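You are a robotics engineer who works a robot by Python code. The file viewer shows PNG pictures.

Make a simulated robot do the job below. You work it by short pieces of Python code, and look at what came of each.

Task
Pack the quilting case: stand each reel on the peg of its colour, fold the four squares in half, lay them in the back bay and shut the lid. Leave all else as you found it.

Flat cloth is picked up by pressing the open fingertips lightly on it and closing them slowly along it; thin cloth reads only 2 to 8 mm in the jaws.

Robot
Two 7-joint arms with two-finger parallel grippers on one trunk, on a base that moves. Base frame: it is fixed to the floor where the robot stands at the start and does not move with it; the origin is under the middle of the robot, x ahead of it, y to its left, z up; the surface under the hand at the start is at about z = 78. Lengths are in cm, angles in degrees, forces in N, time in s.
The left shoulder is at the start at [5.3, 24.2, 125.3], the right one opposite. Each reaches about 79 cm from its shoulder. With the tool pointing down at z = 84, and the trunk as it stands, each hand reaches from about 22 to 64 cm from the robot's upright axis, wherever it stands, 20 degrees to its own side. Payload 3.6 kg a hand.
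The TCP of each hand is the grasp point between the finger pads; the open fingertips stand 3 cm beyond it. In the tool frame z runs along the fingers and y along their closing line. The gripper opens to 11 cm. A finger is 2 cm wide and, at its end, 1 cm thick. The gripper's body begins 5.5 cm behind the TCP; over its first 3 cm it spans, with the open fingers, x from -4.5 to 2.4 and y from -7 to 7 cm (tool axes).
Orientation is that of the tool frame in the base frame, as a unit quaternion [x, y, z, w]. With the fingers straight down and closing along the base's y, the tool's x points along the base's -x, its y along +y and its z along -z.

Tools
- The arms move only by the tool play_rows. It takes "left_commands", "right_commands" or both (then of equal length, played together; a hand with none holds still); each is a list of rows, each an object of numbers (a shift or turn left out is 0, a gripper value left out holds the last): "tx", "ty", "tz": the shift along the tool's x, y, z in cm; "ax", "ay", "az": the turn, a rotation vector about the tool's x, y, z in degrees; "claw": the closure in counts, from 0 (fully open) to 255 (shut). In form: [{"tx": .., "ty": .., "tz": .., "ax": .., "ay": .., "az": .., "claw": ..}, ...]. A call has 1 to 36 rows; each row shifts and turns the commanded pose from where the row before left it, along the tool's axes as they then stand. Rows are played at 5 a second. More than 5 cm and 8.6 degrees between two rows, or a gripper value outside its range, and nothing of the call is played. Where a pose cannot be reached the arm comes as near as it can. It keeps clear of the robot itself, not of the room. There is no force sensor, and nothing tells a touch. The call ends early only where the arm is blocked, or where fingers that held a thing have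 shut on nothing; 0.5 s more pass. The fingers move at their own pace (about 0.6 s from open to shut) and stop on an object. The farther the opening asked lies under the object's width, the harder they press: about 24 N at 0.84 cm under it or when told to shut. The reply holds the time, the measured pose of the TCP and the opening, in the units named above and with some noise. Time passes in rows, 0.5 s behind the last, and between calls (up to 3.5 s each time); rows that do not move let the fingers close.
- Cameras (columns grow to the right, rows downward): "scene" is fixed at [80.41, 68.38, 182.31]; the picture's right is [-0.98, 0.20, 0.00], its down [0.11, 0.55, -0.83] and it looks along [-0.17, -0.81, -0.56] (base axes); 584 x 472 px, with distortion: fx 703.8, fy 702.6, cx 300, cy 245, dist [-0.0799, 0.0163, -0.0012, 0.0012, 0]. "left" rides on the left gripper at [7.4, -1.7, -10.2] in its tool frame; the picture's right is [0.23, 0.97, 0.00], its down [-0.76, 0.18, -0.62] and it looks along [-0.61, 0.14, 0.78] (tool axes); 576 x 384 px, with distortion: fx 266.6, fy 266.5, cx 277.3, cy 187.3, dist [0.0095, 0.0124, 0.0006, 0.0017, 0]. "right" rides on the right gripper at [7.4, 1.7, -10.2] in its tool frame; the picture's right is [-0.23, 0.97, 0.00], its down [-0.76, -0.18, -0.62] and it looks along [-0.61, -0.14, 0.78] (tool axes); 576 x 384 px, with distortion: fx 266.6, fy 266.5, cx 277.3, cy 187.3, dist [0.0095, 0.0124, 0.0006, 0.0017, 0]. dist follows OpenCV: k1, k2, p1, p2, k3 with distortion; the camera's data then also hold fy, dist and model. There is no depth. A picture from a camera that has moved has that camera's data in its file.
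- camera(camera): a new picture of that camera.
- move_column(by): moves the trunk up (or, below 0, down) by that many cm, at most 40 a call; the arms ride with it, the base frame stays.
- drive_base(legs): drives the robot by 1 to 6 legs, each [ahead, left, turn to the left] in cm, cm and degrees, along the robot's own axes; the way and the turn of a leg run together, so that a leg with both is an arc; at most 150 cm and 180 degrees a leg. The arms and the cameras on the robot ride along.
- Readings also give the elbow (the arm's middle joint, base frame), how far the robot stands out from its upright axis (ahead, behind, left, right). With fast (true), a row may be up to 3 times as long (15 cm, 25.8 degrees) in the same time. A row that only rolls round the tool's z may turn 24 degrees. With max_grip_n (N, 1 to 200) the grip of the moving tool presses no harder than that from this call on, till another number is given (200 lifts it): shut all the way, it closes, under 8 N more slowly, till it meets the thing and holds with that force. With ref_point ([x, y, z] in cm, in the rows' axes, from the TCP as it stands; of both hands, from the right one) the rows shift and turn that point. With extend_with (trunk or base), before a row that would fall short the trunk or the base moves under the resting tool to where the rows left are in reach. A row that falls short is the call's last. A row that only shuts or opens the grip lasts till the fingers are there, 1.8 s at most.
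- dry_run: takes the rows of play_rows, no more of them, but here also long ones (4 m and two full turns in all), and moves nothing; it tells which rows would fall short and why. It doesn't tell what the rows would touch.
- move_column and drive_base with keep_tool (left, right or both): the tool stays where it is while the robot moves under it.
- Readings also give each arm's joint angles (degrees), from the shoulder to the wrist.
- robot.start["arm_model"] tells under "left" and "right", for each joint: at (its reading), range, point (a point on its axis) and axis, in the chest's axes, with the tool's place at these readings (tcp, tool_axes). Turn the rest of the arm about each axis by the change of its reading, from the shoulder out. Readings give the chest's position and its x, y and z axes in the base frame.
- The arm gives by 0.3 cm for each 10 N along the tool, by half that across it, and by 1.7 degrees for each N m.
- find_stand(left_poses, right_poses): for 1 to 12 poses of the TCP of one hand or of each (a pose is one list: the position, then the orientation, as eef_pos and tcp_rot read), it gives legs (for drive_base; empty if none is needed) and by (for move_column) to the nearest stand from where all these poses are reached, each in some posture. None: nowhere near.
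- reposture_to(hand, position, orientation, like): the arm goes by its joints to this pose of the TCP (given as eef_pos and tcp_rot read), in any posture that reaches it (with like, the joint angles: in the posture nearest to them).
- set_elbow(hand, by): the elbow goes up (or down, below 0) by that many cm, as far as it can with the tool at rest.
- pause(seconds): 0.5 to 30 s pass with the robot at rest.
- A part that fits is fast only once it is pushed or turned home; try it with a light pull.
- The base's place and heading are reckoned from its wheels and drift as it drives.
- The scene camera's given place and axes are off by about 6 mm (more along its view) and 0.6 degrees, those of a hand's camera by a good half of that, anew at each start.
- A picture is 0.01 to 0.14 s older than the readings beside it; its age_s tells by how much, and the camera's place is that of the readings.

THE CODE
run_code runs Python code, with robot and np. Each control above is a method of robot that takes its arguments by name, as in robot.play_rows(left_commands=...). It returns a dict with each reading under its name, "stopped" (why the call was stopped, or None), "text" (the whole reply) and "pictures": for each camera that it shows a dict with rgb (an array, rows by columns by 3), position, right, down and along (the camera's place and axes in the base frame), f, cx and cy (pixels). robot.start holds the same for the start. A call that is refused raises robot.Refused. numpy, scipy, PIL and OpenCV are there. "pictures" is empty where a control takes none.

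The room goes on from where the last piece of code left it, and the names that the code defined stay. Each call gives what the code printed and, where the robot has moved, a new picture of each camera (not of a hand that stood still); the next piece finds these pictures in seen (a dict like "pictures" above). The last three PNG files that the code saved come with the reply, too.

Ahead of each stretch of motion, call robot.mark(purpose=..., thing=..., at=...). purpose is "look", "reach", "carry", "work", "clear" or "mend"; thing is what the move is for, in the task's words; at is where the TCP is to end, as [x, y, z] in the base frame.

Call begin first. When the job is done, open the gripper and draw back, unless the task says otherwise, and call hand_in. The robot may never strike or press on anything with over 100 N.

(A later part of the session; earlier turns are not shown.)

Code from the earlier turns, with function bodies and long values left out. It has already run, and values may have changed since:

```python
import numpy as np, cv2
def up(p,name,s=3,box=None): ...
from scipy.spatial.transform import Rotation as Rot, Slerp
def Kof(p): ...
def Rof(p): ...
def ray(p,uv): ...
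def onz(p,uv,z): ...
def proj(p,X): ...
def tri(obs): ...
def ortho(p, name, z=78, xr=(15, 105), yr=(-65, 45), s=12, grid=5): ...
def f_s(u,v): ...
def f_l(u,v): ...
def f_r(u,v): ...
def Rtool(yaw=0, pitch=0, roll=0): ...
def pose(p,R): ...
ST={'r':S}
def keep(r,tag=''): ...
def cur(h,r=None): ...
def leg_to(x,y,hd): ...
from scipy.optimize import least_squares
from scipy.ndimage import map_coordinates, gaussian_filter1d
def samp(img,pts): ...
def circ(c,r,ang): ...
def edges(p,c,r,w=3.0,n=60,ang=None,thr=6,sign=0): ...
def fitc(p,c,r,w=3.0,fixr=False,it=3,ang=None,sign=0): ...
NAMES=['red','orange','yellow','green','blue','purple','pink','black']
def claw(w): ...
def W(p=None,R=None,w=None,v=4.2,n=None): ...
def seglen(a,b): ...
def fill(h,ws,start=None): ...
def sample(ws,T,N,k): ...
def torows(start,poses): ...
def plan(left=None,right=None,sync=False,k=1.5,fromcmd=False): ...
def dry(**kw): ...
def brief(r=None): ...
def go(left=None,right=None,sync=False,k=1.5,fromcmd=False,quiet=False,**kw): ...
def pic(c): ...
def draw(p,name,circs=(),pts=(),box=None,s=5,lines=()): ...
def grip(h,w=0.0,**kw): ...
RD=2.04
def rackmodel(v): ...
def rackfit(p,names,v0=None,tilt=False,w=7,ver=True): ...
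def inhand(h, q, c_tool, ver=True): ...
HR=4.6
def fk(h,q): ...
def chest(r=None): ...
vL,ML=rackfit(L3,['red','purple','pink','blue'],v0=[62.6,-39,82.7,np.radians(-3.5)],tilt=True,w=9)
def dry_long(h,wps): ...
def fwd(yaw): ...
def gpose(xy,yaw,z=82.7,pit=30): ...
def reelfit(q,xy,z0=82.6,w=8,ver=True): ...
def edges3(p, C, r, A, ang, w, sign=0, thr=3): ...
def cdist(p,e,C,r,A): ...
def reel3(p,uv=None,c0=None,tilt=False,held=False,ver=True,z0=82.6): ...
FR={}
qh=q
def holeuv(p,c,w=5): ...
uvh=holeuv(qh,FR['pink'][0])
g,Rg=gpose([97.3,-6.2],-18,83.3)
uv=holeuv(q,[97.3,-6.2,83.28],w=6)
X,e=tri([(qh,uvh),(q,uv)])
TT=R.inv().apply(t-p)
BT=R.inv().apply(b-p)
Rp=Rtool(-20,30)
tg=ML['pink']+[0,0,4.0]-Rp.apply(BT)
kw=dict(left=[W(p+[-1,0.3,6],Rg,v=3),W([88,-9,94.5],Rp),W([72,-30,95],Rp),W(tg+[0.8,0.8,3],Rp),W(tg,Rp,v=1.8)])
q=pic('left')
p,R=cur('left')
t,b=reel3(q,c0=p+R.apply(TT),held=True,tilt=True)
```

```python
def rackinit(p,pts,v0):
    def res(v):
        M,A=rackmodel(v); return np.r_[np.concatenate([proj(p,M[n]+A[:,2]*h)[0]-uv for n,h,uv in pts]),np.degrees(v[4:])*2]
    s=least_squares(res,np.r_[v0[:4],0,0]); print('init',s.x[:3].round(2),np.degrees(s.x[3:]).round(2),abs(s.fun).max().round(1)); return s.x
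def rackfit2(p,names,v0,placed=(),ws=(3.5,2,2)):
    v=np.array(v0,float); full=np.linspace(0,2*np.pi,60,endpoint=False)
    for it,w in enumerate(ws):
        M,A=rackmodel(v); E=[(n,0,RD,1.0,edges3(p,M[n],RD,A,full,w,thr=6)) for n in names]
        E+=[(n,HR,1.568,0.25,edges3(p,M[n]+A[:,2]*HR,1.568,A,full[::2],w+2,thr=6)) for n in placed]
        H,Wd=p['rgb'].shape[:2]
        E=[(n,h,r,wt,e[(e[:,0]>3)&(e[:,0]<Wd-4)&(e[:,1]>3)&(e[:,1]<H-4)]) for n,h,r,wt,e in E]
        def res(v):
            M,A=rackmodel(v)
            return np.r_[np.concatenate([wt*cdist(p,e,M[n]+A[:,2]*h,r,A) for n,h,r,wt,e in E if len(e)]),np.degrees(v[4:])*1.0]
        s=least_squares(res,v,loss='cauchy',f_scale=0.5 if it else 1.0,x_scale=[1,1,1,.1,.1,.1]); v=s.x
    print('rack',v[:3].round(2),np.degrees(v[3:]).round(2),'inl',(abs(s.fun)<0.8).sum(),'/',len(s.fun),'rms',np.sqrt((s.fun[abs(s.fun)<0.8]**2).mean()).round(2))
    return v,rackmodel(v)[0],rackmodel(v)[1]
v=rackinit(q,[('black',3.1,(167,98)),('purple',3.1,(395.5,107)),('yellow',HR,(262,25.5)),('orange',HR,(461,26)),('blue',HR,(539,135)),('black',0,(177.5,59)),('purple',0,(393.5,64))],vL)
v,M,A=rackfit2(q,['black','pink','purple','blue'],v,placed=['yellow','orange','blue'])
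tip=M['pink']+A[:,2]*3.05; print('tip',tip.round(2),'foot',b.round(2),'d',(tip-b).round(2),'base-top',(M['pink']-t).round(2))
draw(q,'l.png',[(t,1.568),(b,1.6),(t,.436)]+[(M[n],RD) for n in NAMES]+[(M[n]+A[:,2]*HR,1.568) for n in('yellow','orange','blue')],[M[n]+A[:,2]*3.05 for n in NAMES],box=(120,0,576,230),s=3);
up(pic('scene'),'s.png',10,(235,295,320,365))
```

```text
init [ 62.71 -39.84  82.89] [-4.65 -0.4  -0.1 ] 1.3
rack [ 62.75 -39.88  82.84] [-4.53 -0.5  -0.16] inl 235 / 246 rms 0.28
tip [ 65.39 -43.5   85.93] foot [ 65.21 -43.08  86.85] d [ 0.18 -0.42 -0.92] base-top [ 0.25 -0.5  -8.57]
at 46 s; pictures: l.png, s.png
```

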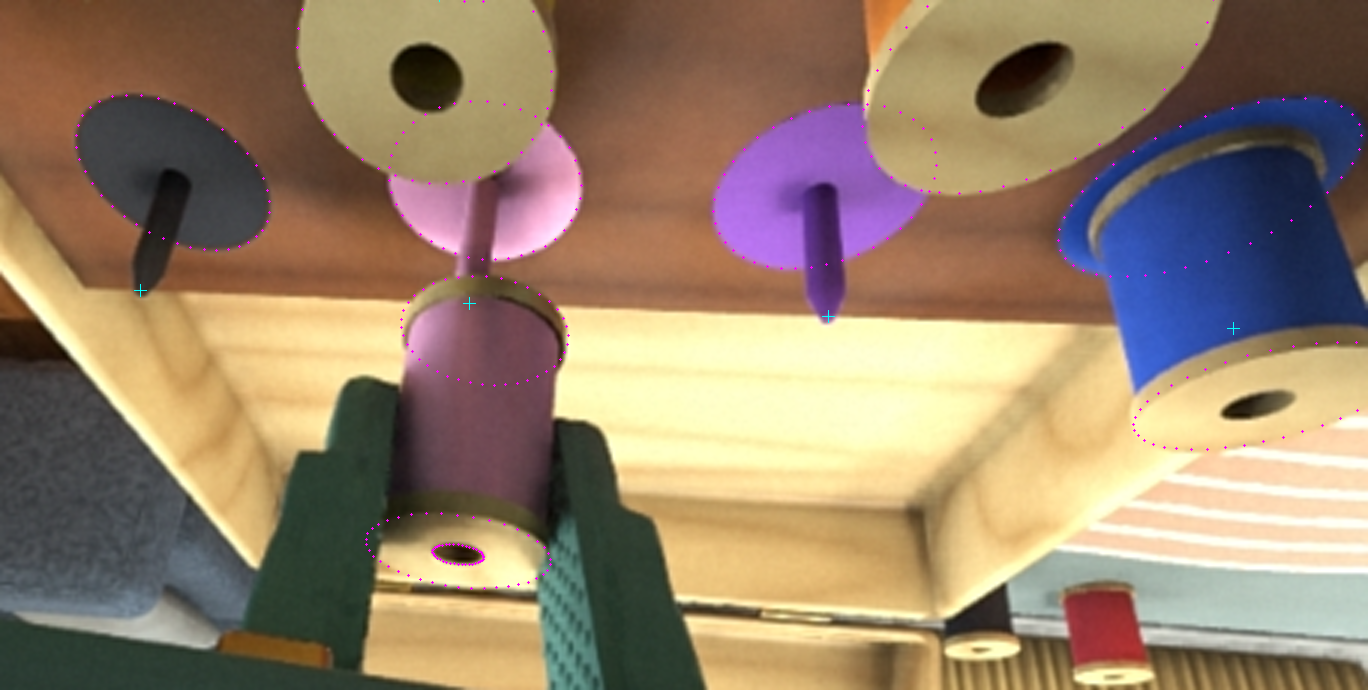

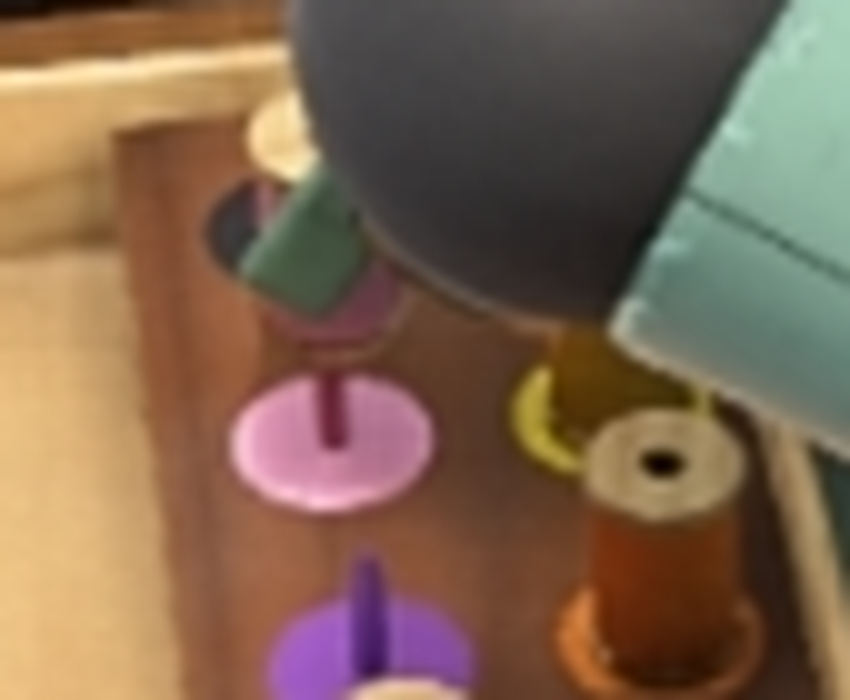

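```python
PLACED=['yellow','orange','blue']
def measure(n,v,discs,placed,box=(100,0,500,230),ws=(3.5,2,2)):
    q=pic('left'); p,R=cur('left')
    t,b=reel3(q,c0=p+R.apply(TT),held=True,tilt=True)
    v,M,A=rackfit2(q,discs,v,placed=placed,ws=ws)
    ax=M[n]+A[:,2]*(b[2]-M[n][2]); d=ax-b; h=b[2]-M[n][2]
    print(n,'d',d[:2].round(2),'foot above seat',round(h,2),'tool',R.inv().apply(t-p).round(2),R.inv().apply(b-p).round(2))
    draw(q,'l.png',[(t,1.568),(b,1.6),(t,.436)]+[(M[k],RD) for k in NAMES]+[(M[k]+A[:,2]*HR,1.568) for k in placed],[M[k]+A[:,2]*3.1 for k in NAMES],box=box,s=3)
    return v,M,A,d,h
p,R=cur('left')
robot.mark(purpose='carry',thing='pink reel',at=list(p+[0.12,-0.42,-3.9]))
go(left=[W(p+[0.12,-0.42,-0.5],R,v=0.6)])
v,M,A,d,h=measure('pink',v,['black','pink','purple','blue'],PLACED)
if np.linalg.norm(d[:2])<0.22:
    p,R=cur('left'); d=d*0.7
    go(left=[W(p+d-A[:,2]*0.4,R,v=0.6),W(p+d-A[:,2]*(h-0.1),R,v=1.2)])
    v,M,A,d,h=measure('pink',v,['black','purple'],['blue'])
```

```text
left err [0.03 0.03 0.09] 0.0 w 2.83
reel top [ 65.11 -43.37  91.17] tilt [-0.8 -2. ] foot [ 65.26 -43.44  86.57] [30, 33, 29] med 0.27
rack [ 62.77 -39.89  82.82] [-4.61 -0.56 -0.13] inl 226 / 232 rms 0.24
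pink d [ 0.14 -0.06] foot above seat 3.72 tool [-0.62 -0.1   0.3 ] [ 1.53 -0.12  4.37]
left err [-0.01  0.06  0.13] 0.16 w 2.83
reel top [ 65.34 -43.41  87.57] tilt [0.1 0.8] foot [ 65.28 -43.41  82.97] [30, 40, 7] med 0.11
rack [ 62.77 -39.89  82.78] [-4.51 -0.36 -0.05] inl 114 / 116 rms 0.17
pink d [ 0.14 -0.13] foot above seat 0.17 tool [-0.68 -0.08  0.47] [ 1.68 -0.1   4.41]
at 49 s; pictures: scene, left, l.png
```

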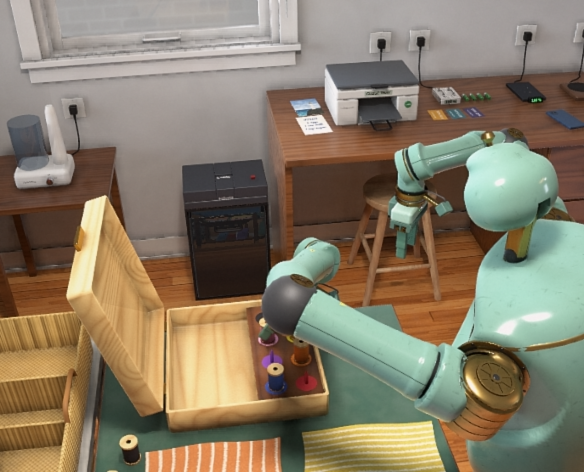

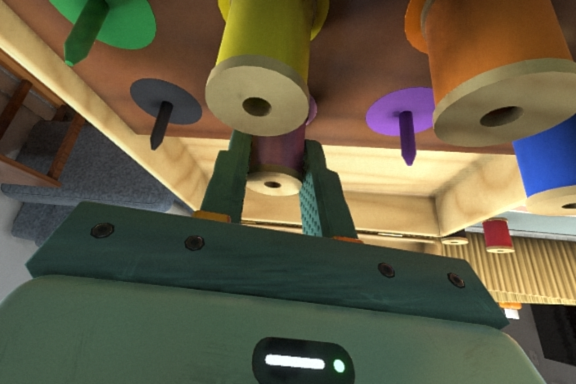

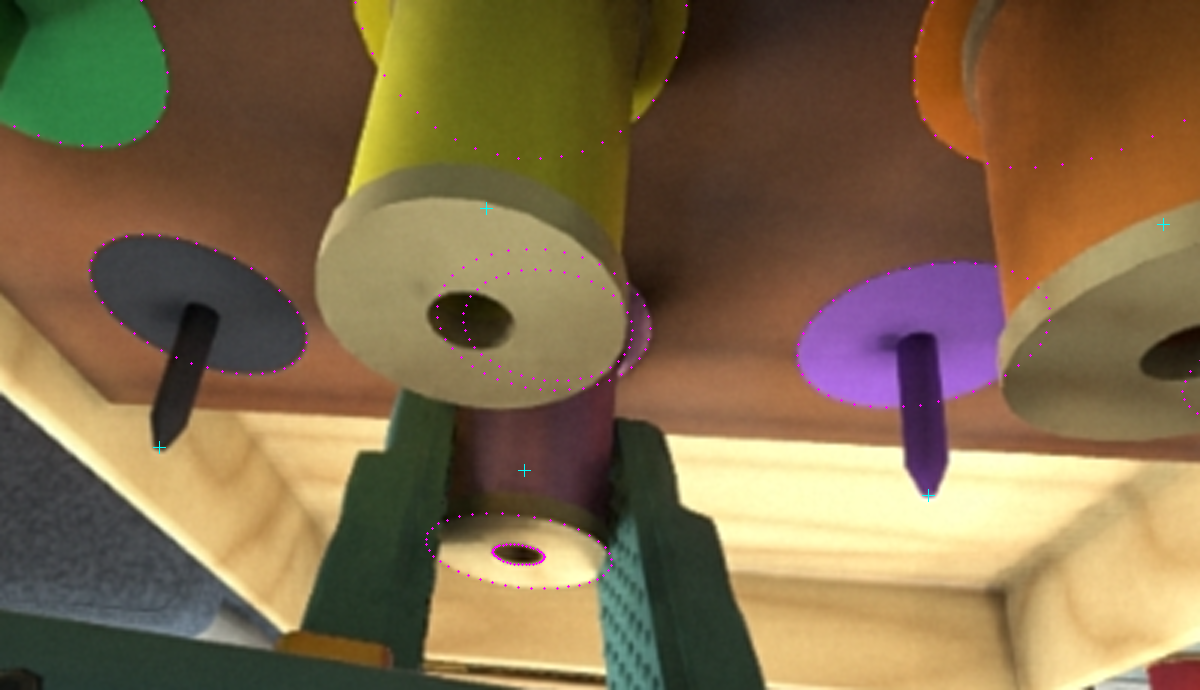

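```python
PLACED.append('pink'); VL=v.copy(); ML=dict(M)
pp=onz(qh,holeuv(qh,onz(qh,(416,148),83.15)),83.15); print('purple',pp)
def leave_and_hover(done,n,xy,yaw,via=([78,-18,95],)):
    p,R=cur('left')
    robot.mark(purpose='clear',thing=done+' reel',at=list(p+[0,0,5]))
    grip('left',4.4)
    g,Rg=gpose(xy,yaw,83.25)
    ws=[W(p+[0,0,5.5],R,4.5,v=3.5)]+[W(a,Slerp([0,1],Rot.concatenate([R,Rg]))(0.5),5.4) for a in via]+[W(g-Rg.apply([0,0,7]),Rg,5.4)]
    dry(left=ws)
    robot.mark(purpose='reach',thing=n+' reel',at=list(g))
    go(left=ws)
    return pic('left')
def take(n,q,xy,yaw,uv=None):
    global TT,BT
    if uv is None: uv=holeuv(q,np.r_[xy[:2],83.15],w=7)
    X=onz(q,uv,83.15); t,b=reel3(q,c0=X); print('plane',X.round(2))
    X=(X+t)/2 if np.linalg.norm(X-t)<0.8 else X
    g,Rg=gpose(X,yaw,X[2]+0.15); g=g+Rg.apply([0,0.1,0])
    go(left=[W(g,Rg,5.2,v=2.2)])
    q2=pic('left'); uv2=holeuv(q2,X,w=6); Y,e=tri([(q,uv),(q2,uv2)]); t,b=reel3(q2,c0=Y)
    p,R=cur('left'); tt=R.inv().apply(t-p); print('tri',Y,e,'tool',tt.round(2))
    assert abs(tt[1])<0.7 and abs(tt[0]+0.6)<0.6
    grip('left',0)
    assert 2.5<ST['r']['left_gripper_width']<3.6
    q2=pic('left'); p,R=cur('left'); t,b=reel3(q2,c0=p+R.apply([tt[0],-0.1,tt[2]]),held=True,tilt=True)
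    TT=R.inv().apply(t-p); BT=R.inv().apply(b-p); print(TT.round(2),BT.round(2))
def bring(n,yaw,via,corr=(0,0,0),lift=(-1,0.3,6)):
    p,R=cur('left'); Rp=Rtool(yaw,30)
    tg=ML[n]+[0,0,3.9]-Rp.apply(BT)+corr
    sl=Slerp([0,1],Rot.concatenate([R,Rp]))
    ws=[W(p+lift,R,v=3)]+[W(a,sl(f)) for a,f in via]+[W(tg+[0.8,0.8,3],Rp),W(tg,Rp,v=1.8)]
    dry(left=ws)
    robot.mark(purpose='carry',thing=n+' reel',at=list(tg))
    go(left=ws)
q=leave_and_hover('pink','purple',pp,-10)
take('purple',q,pp,-10)
bring('purple',-20,[([90,0,94.5],0.2),([72,-25,95],0.9)])
v,M,A,d,h=measure('purple',VL,['purple','pink','blue','black'],PLACED,ws=(6,3,2,2))
```

```text
purple [98.74553559  4.16532519 83.15      ]
left opening 4.43 [64.65, -43.11, 87.45]
17 rows: every row is in reach
left err [ 0.13 -0.19 -0.03] 0.3 w 5.27
reel top [99.1   4.46 83.22] tilt [-0. -0.] foot [99.1   4.46 78.62] [30, 60, 26] med 0.18
plane [99.2   4.47 83.15]
left err [ 0.03 -0.09 -0.04] 0.22 w 5.27
reel top [99.17  4.58 83.05] tilt [-0. -0.] foot [99.17  4.58 78.45] [30, 55, 30] med 0.27
tri [99.57  4.52 82.88] [0.07, 0.07] tool [-0.44  0.11  0.54]
left opening 2.83 [98.53, 4.63, 83.32]
reel top [99.11  4.45 83.09] tilt [-0.5  0.1] foot [99.1   4.4  78.49] [30, 39, 30] med 0.09
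[-0.41 -0.08  0.5 ] [ 1.89 -0.12  4.49]
18 rows: every row is in reach
left err [0.01 0.04 0.04] 0.27 w 2.83
reel top [ 65.87 -36.62  91.39] tilt [-1.1 -0.9] foot [ 65.94 -36.71  86.79] [30, 30, 30] med 0.22
rack [ 62.64 -39.73  82.87] [-4.41 -0.29  0.03] inl 258 / 269 rms 0.26
purple d [-0.11  0.19] foot above seat 3.94 tool [-0.34 -0.11  0.37] [ 1.88 -0.17  4.4 ]
at 62 s; pictures: scene, left, l.png
```

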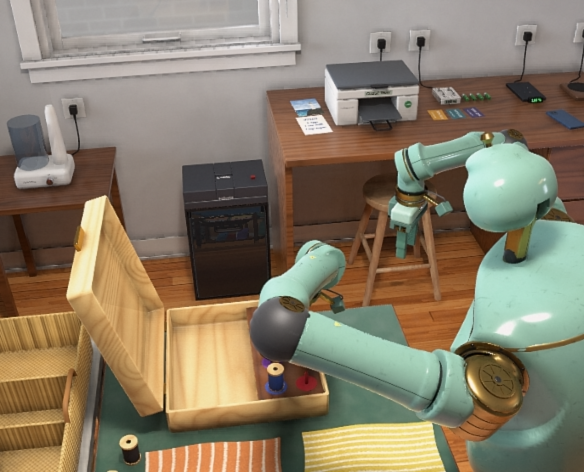

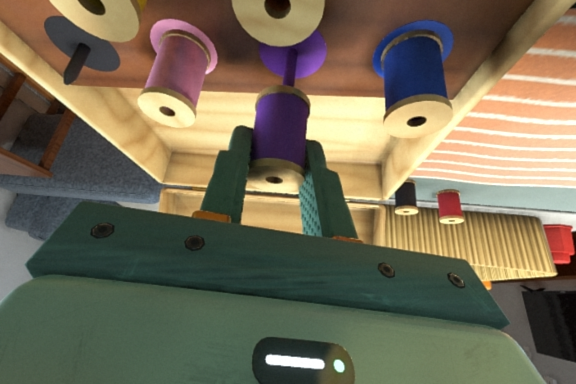

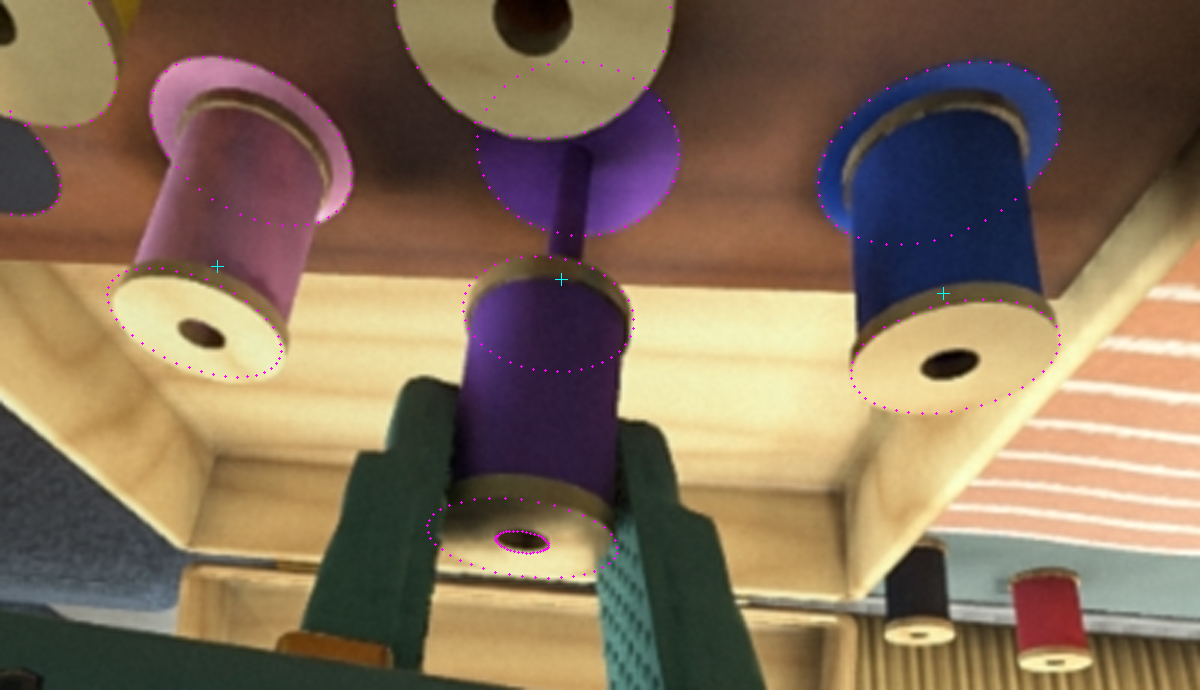

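```python
def seat(n,d,h,A):
    p,R=cur('left'); 
    robot.mark(purpose='carry',thing=n+' reel',at=list(p+d-A[:,2]*(h-0.05)))
    go(left=[W(p+d-A[:,2]*0.45,R,v=0.5),W(p+d-A[:,2]*(h-0.05),R,v=1.2)])
    q=pic('left'); p2,R2=cur('left')
    uv=holeuv(q,p2+R2.apply(TT),w=5); print('hole moved px',(uv-proj(q,p2+R2.apply(TT))[0]).round(1),'dz',round(p2[2]-p[2],2))
    assert np.linalg.norm(uv-proj(q,p2+R2.apply(TT))[0])<4
seat('purple',d,h,A)
PLACED.append('purple'); VL2=v.copy(); ML2=dict(M)
q=leave_and_hover('purple','black',[95.1,-21.7],-60,via=([82,-15,95],))
brief()
draw(q,'l.png',[(np.array([95.1,-21.7,83.15]),1.568)],box=(100,0,500,230),s=3);
```

```text
left err [ 0.06 -0.01  0.13] 0.11 w 2.83
hole moved px [ 0.2 -0.2] dz -3.76
left opening 4.43 [65.34, -36.18, 87.7]
13 rows: every row is in reach
left err [ 0.12 -0.08 -0.02] 0.28 w 5.44
left [93.12, -18.14, 89.29] [0.485, 0.836, -0.129, 0.223] w 5.44 q [116.6, 65.5, -102.7, 82.5, 115.1, -67.0, 13.8] elb [70.0, 12.52, 107.21]
right [30.92, -56.27, 93.98] [0.345, 0.939, 0.003, 0.001] w 5.02 q [120.8, 65.4, -89.0, 130.2, 143.8, -118.8, 106.3] elb [3.83, -66.1, 109.0]
t 66.8 base [15.93, -9.37, -39.9] chest [23.8, -15.85, 105.67] [-16.9, 59.4]
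at 67 s; pictures: scene, left, l.png
```

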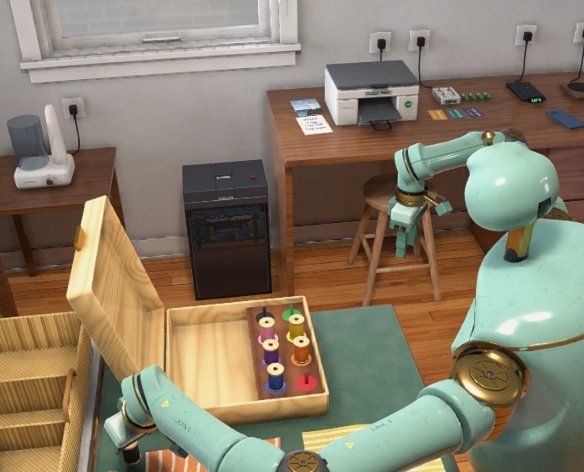

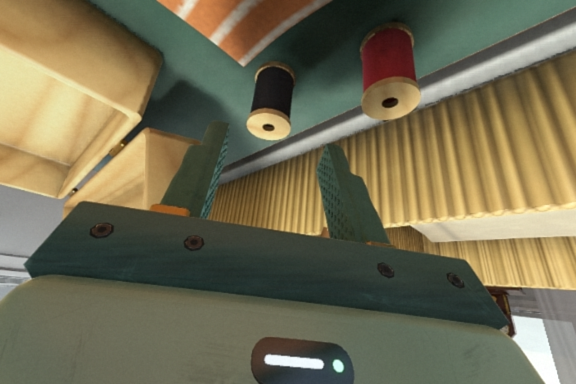

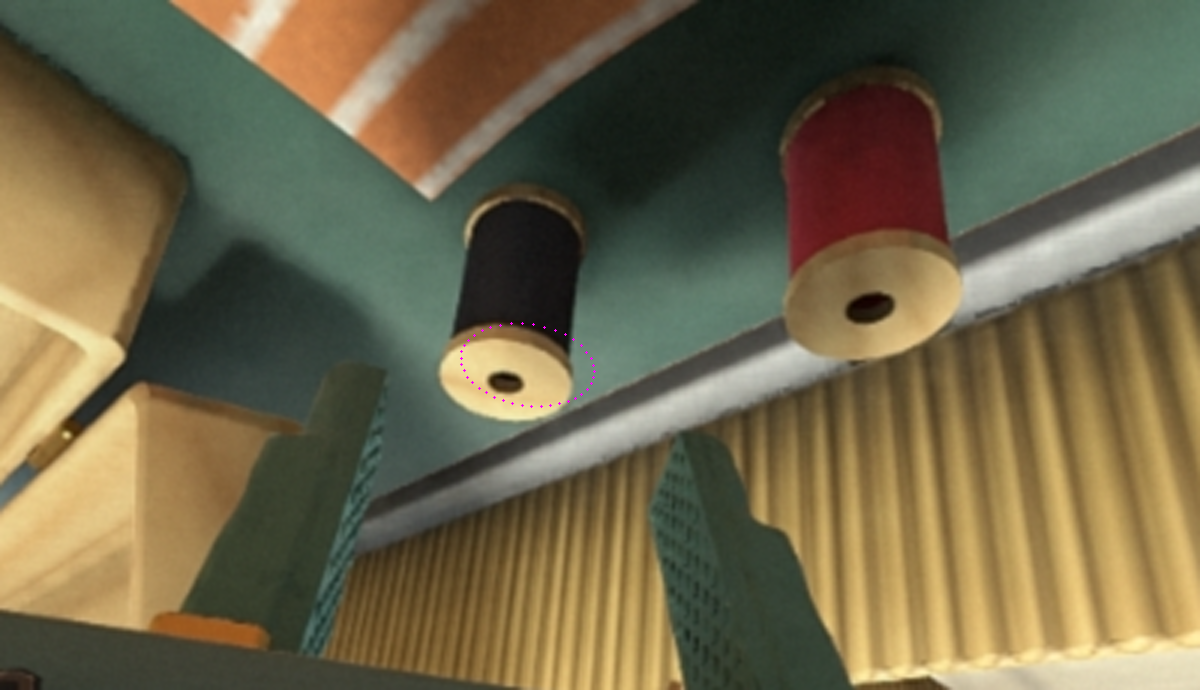

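```python
cc=onz(q,(141,117),84.7); print('rim corner',cc.round(2),'foot corner',onz(q,(162,54),78.55).round(2))
Xb=onz(q,(268.3,127),83.15); print(Xb,'red',onz(q,(389.5,102),83.15))
ylid=cc[1]-0.07*(Xb[0]-cc[0]); print('gap',Xb[1]-ylid); assert Xb[1]-ylid>3.9
take('black',q,Xb,-60,uv=holeuv(q,Xb,w=3))
ML=dict(rackmodel(VL)[0]); 
bring('black',-25,[([86,-17,94.5],0.2),([76,-28,95],0.6),([68,-45,95],1.0)],corr=(0.05,-0.1,0),lift=(-1.5,2,6))
v,M,A,d,h=measure('black',VL,['black','pink','purple','blue','green'],PLACED,ws=(6,3,2,2),box=(150,0,576,230))
```

```text
rim corner [ 87.78 -26.35  84.7 ] foot corner [ 87.72 -27.15  78.55]
[ 95.14110753 -22.53466875  83.15      ] red [ 98.21659522 -15.00964673  83.15      ]
gap 4.327176133923494
reel top [ 95.32 -22.84  82.97] tilt [-0. -0.] foot [ 95.32 -22.84  78.37] [30, 55, 25] med 0.39
plane [ 95.14 -22.57  83.15]
left err [-0.05  0.01  0.06] 0.28 w 5.13
reel top [ 95.05 -22.25  83.26] tilt [-0. -0.] foot [ 95.05 -22.26  78.66] [30, 57, 30] med 0.24
tri [ 95.16 -22.48  83.17] [0.06, 0.06] tool [-0.21  0.    0.13]
left opening 3.04 [94.94, -22.03, 83.25]
reel top [ 94.94 -22.22  83.28] tilt [-0.9  0.3] foot [ 94.92 -22.29  78.68] [30, 38, 30] med 0.14
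[-0.16 -0.1   0.05] [ 2.1  -0.15  4.06]
17 rows: every row is in reach
left err [ 0.09 -0.15  0.01] 0.42 w 3.04
reel top [ 64.97 -50.53  91.37] tilt [-1.3  0. ] foot [ 64.97 -50.64  86.77] [30, 37, 28] med 0.12
rack [ 62.83 -40.2   82.85] [-4.63 -0.57 -0.09] inl 151 / 158 rms 0.33
black d [-0.06 -0.  ] foot above seat 3.81 tool [-0.13 -0.1   0.02] [ 2.11 -0.17  4.03]
at 74 s; pictures: scene, left, l.png
```

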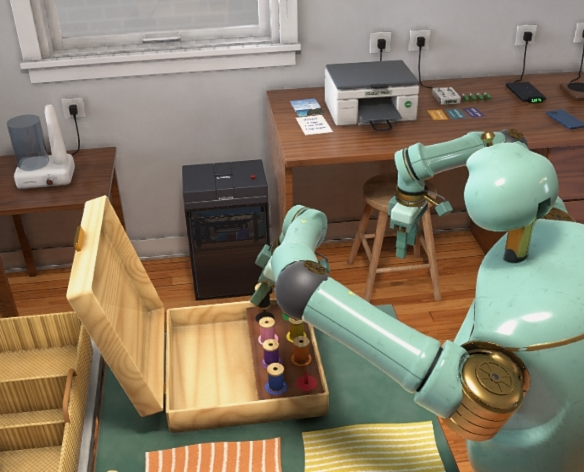

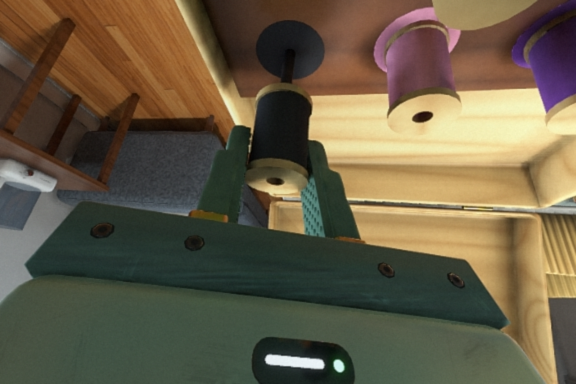

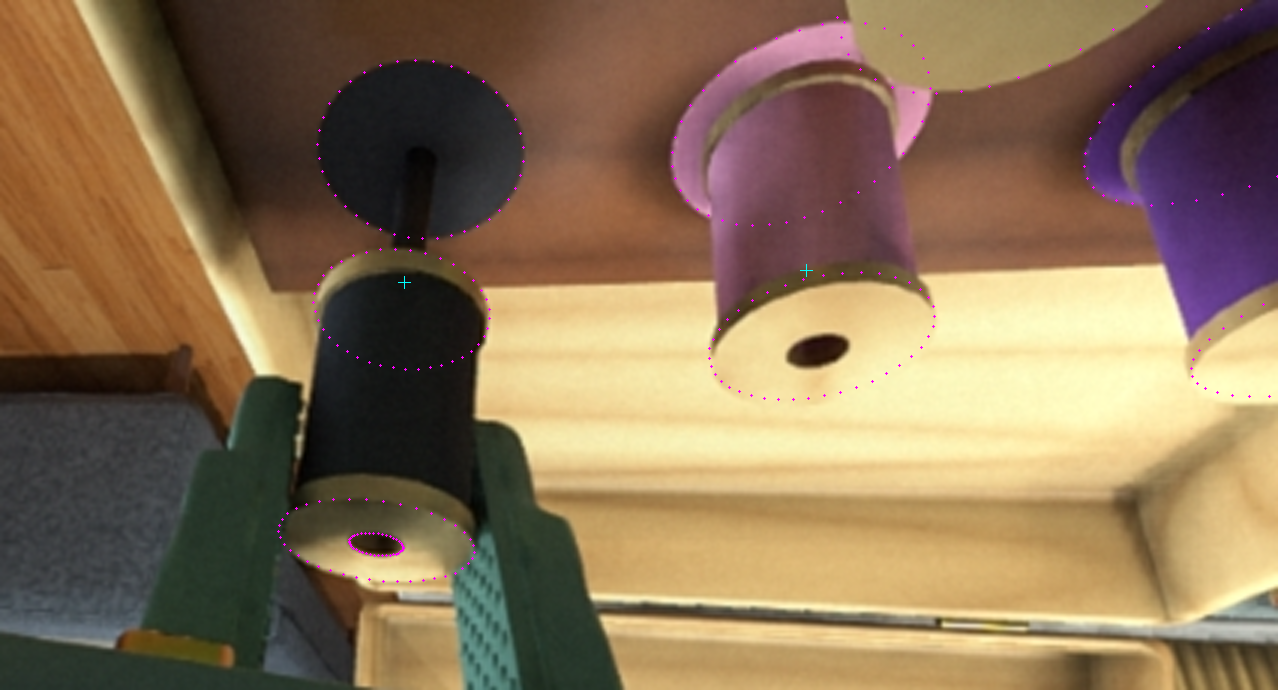

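```python
def dry(must=True,**kw):
    pl=plan(**kw); n=len(next(iter(pl.values()))['rows'])
    r=robot.dry_run(**{h+'_commands':v['rows'][:36] for h,v in pl.items()}); print(n,'rows:',r['text'])
    if must: assert 'short' not in r['text']
    return pl
seat('black',d,h,A)
PLACED.append('black'); VLb=v.copy(); MLb=dict(M)
gg=onz(qh,(573,153),83.15)+[0.4,0.5,0]; print(gg)
q=leave_and_hover('black','green',gg,0,via=([80,-17,95],))
brief()
draw(q,'l.png',[(gg,1.568)],box=(100,0,500,230),s=3);
```

```text
left err [ 0.07 -0.04  0.02] 0.0 w 3.04
hole moved px [-0.1 -0.2] dz -3.74
[99.20778671 14.23843645 83.15      ]
left opening 4.45 [64.91, -50.45, 87.53]
21 rows: every row is in reach
left err [-0.02  0.05  0.2 ] 0.17 w 5.35
left [94.99, 14.29, 89.51] [0.001, 0.966, 0.0, 0.26] w 5.35 q [144.2, 100.7, -118.0, 90.4, 93.2, -86.6, 57.1] elb [59.39, 26.42, 101.9]
right [30.92, -56.26, 93.97] [0.345, 0.939, 0.003, 0.001] w 5.02 q [121.3, 65.4, -88.9, 130.3, 144.3, -119.1, 106.5] elb [3.9, -66.1, 108.9]
t 81.3 base [15.93, -9.37, -39.9] chest [23.83, -15.9, 105.49] [-16.9, 59.4]
at 81 s; pictures: scene, left, l.png
```

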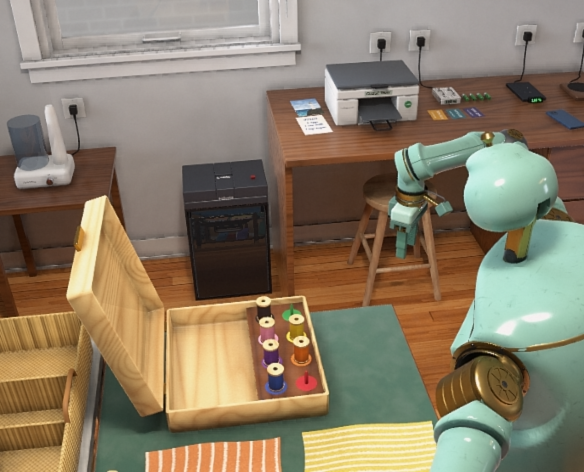

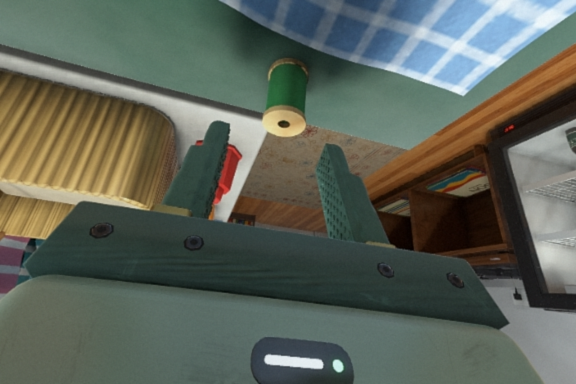

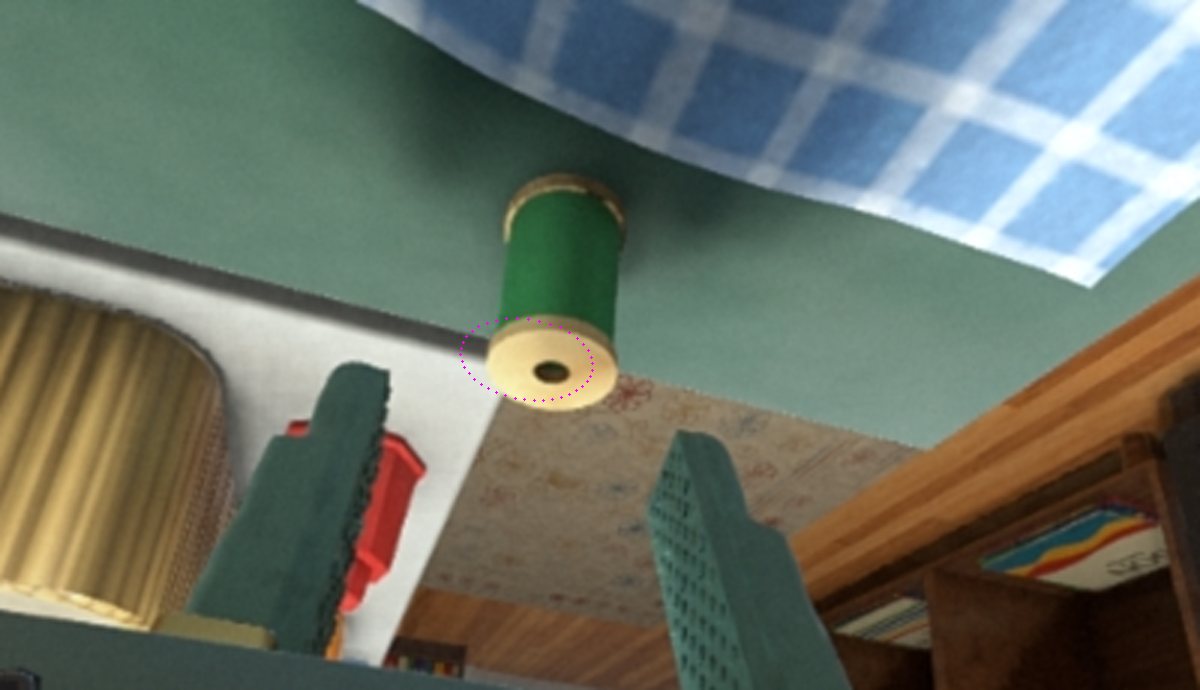

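```python
Xg=onz(q,(283.5,123.5),83.15)
take('green',q,Xg,0,uv=holeuv(q,Xg,w=3))
ML=dict(MLb)
bring('green',-22,[([90,8,94.5],0.2),([70,-28,95],0.9),([61,-45,95],1.0)],corr=(-0.05,0.05,0))
v,M,A,d,h=measure('green',VLb,['green','yellow','orange','black','pink'],PLACED,ws=(6,3,2,2),box=(150,0,576,230))
```

```text
reel top [99.31 14.87 83.22] tilt [-0. -0.] foot [99.31 14.87 78.62] [30, 60, 27] med 0.17
plane [99.4  14.89 83.15]
left err [ 0.09 -0.05 -0.01] 0.12 w 5.35
reel top [99.79 15.09 82.84] tilt [ 0. -0.] foot [99.79 15.09 78.24] [30, 47, 13] med 0.41
tri [99.91 15.04 82.78] [0.08, 0.08] tool [-0.67  0.16  0.94]
left opening 2.83 [98.7, 14.98, 83.44]
reel top [99.31 14.91 83.06] tilt [-0.6 -0.4] foot [99.34 14.86 78.46] [30, 38, 30] med 0.14
[-0.34 -0.07  0.64] [ 1.94 -0.12  4.64]
24 rows: every row is in reach
left err [ 0.21 -0.13 -0.16] 0.21 w 2.83
reel top [ 59.21 -50.25  91.33] tilt [-0.7 -0.1] foot [ 59.23 -50.3   86.74] [30, 39, 29] med 0.1
rack [ 62.65 -40.17  82.84] [-4.68 -0.67 -0.17] inl 277 / 303 rms 0.32
green d [-0.34  0.18] foot above seat 3.79 tool [-0.36 -0.1   0.59] [ 1.91 -0.16  4.59]
at 90 s; pictures: scene, left, l.png
```

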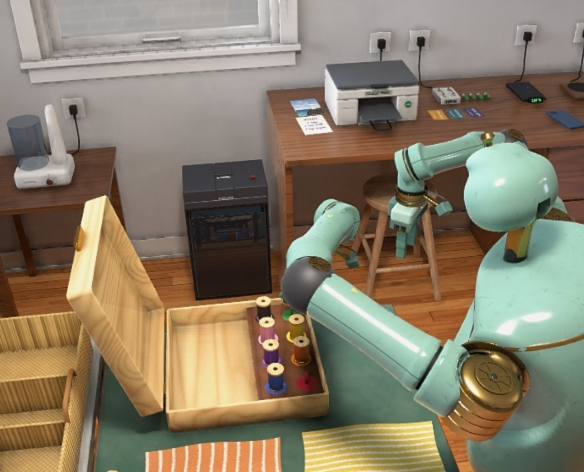

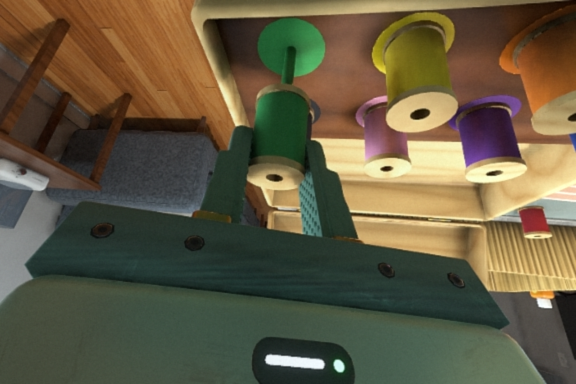

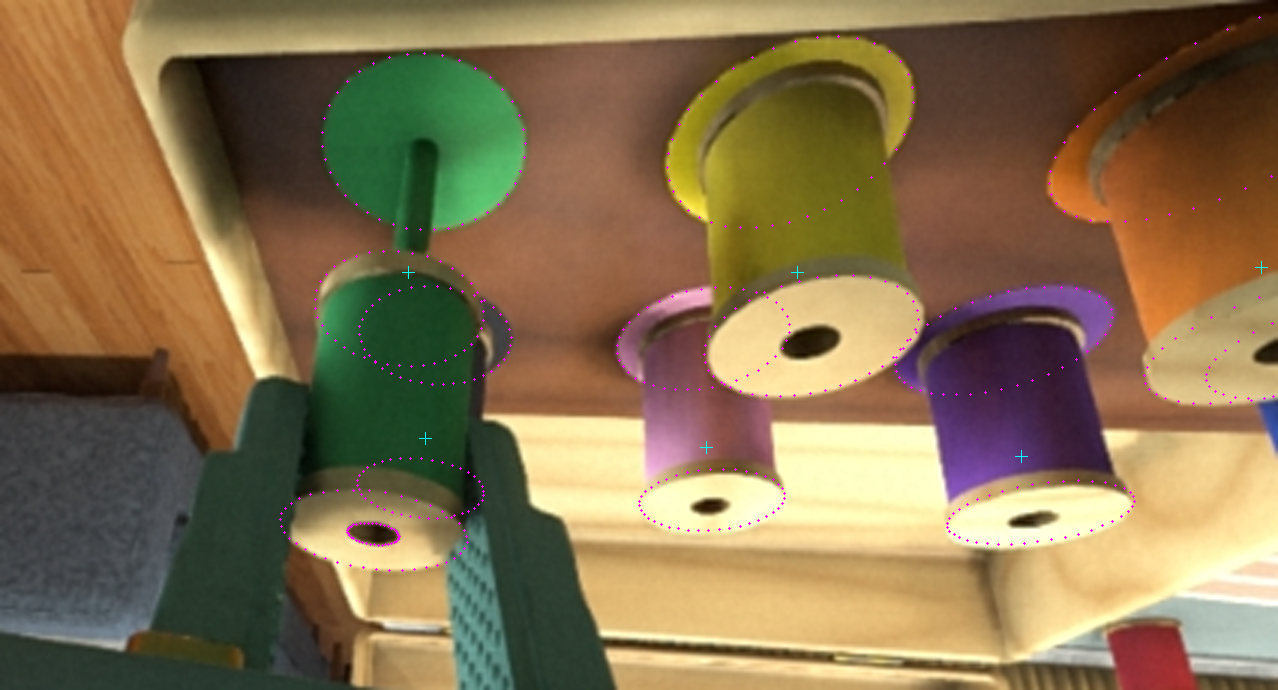

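```python
p,R=cur('left')
go(left=[W(p+d-[0,0,0.35],R,v=0.6)])
v,M,A,d,h=measure('green',v,['green','yellow','orange','pink'],PLACED,box=(150,0,576,230))
assert np.linalg.norm(d[:2])<0.25
seat('green',d*0.7,h,A)
PLACED.append('green')
xr=np.array([98.3,-14.75])
q=leave_and_hover('green','red',xr,-20,via=([78,-22,95],))
take('red',q,xr,-20)
ML=dict(ML2)
bring('red',-20,[([88,-15,94.5],0.2),([66,-25,95],0.9)],corr=(-0.1,0.1,0))
v,M,A,d,h=measure('red',VL2,['red','orange','yellow','purple'],PLACED,ws=(6,3,2,2),box=(0,0,420,230))
```

```text
left err [ 0.02 -0.01  0.03] 0.11 w 2.83
reel top [ 58.9  -50.06  91.02] tilt [-0.7 -0.2] foot [ 58.91 -50.12  86.42] [30, 39, 25] med 0.12
rack [ 62.64 -40.16  82.85] [-4.71 -0.64 -0.23] inl 272 / 286 rms 0.32
green d [-0.05 -0.01] foot above seat 3.47 tool [-0.36 -0.08  0.59] [ 1.91 -0.14  4.59]
left err [-0.01 -0.05 -0.02] 0.11 w 2.83
hole moved px [-0.2  0.5] dz -3.44
left opening 4.43 [58.36, -49.81, 87.91]
16 rows: every row is in reach
left err [-0.12  0.11 -0.01] 0.27 w 5.44
reel top [ 98.87 -15.01  82.85] tilt [-0. -0.] foot [ 98.88 -15.01  78.25] [30, 58, 25] med 0.44
plane [ 98.4  -14.86  83.15]
left err [ 0.    0.01 -0.03] 0.31 w 5.13
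reel top [ 98.3  -14.73  83.2 ] tilt [-0.  0.] foot [ 98.3  -14.74  78.6 ] [30, 53, 29] med 0.2
tri [ 98.37 -14.79  83.17] [0.06, 0.06] tool [-0.31 -0.04  0.08]
left opening 2.93 [98.06, -14.62, 83.12]
reel top [ 98.27 -14.78  83.21] tilt [-0.4 -0.2] foot [ 98.29 -14.81  78.62] [30, 40, 30] med 0.13
[-0.27 -0.07  0.04] [ 2.   -0.09  4.05]
16 rows: every row is in reach
left err [-0.04 -0.13 -0.15] 0.31 w 2.93
reel top [ 60.33 -29.28  91.14] tilt [-0.6 -0.6] foot [ 60.38 -29.32  86.54] [30, 38, 29] med 0.1
rack [ 62.47 -39.43  82.79] [-4.2  -0.19 -0.07] inl 300 / 331 rms 0.27
red d [-0.08  0.37] foot above seat 3.78 tool [-0.25 -0.09  0.07] [ 2.01 -0.11  4.07]
at 104 s; pictures: scene, left, l.png
```

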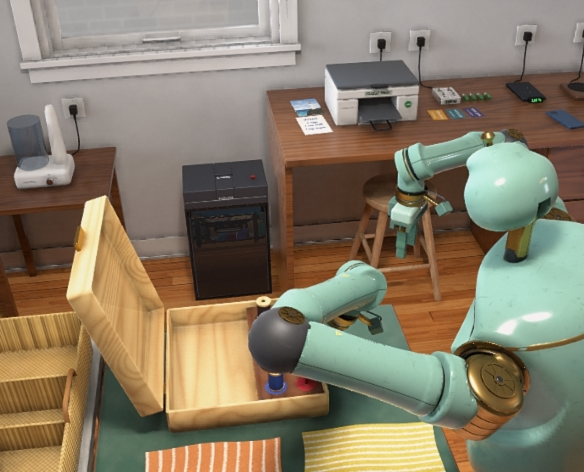

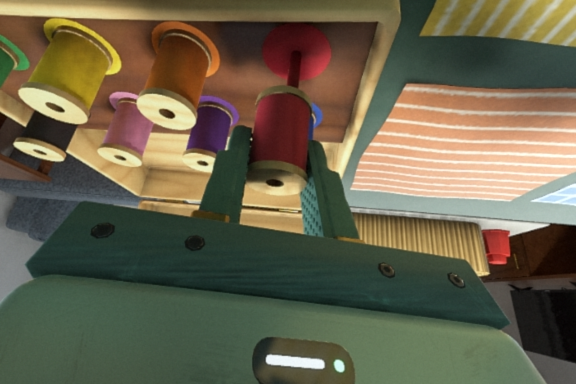

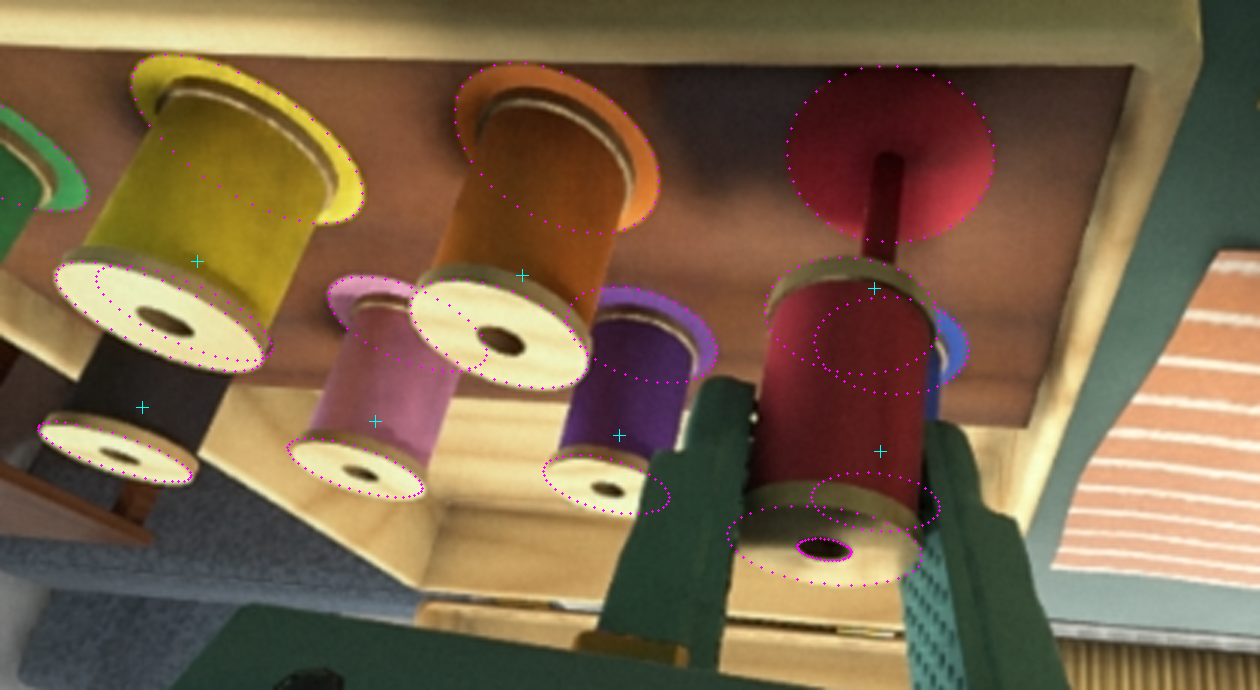

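```python
seat('red',d,h,A)
PLACED.append('red')
p,R=cur('left')
robot.mark(purpose='clear',thing='red reel',at=list(p+[2,2,10]))
grip('left',4.4)
go(left=[W(p+[0,0,5.5],R,4.5,v=3.5),W(p+[2,2,10],R,4.5)])
q=pic('left')
v,M,A=rackfit2(q,['red','orange','yellow','purple'],v,placed=PLACED,ws=(5,3,2,2))
for n in NAMES:
    c=M[n]+A[:,2]*HR; u=proj(q,c)[0]
    if 5<u[0]<570 and 5<u[1]<200: 
        g=fitc(q,c,0.436,w=4,sign=1)
        if g: print(n,(g['c']-c).round(2))
up(pic('scene'),'s.png',6,(150,280,350,440))
brief()
```

```text
left err [ 0.08 -0.04  0.  ] 0.0 w 2.93
hole moved px [-0.1 -0.6] dz -3.73
left opening 4.43 [60.06, -28.67, 87.28]
left err [ 0.01 -0.07  0.01] 0.11 w 4.43
rack [ 62.39 -39.42  83.03] [-4.23 -0.23  0.44] inl 195 / 195 rms 0.22
red [0.07 0.   0.  ]
orange [-0.05  0.03  0.  ]
blue [ 0.01 -0.07  0.  ]
purple [ 0.11 -0.03  0.  ]
pink [0.1  0.04 0.  ]
black [ 0.08 -0.    0.  ]
left [62.13, -26.87, 97.35] [0.166, 0.951, -0.046, 0.257] w 4.43 q [142.2, 37.9, -106.5, 133.3, 119.4, -105.6, 146.1] elb [68.61, 0.31, 119.4]
right [30.91, -56.28, 93.96] [0.345, 0.939, 0.002, 0.001] w 5.02 q [121.4, 65.4, -88.9, 130.3, 144.5, -119.2, 106.6] elb [3.91, -66.21, 108.79]
t 108.1 base [15.93, -9.37, -39.9] chest [23.87, -15.92, 105.4] [-16.9, 59.4]
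at 108 s; pictures: scene, left, s.png
```

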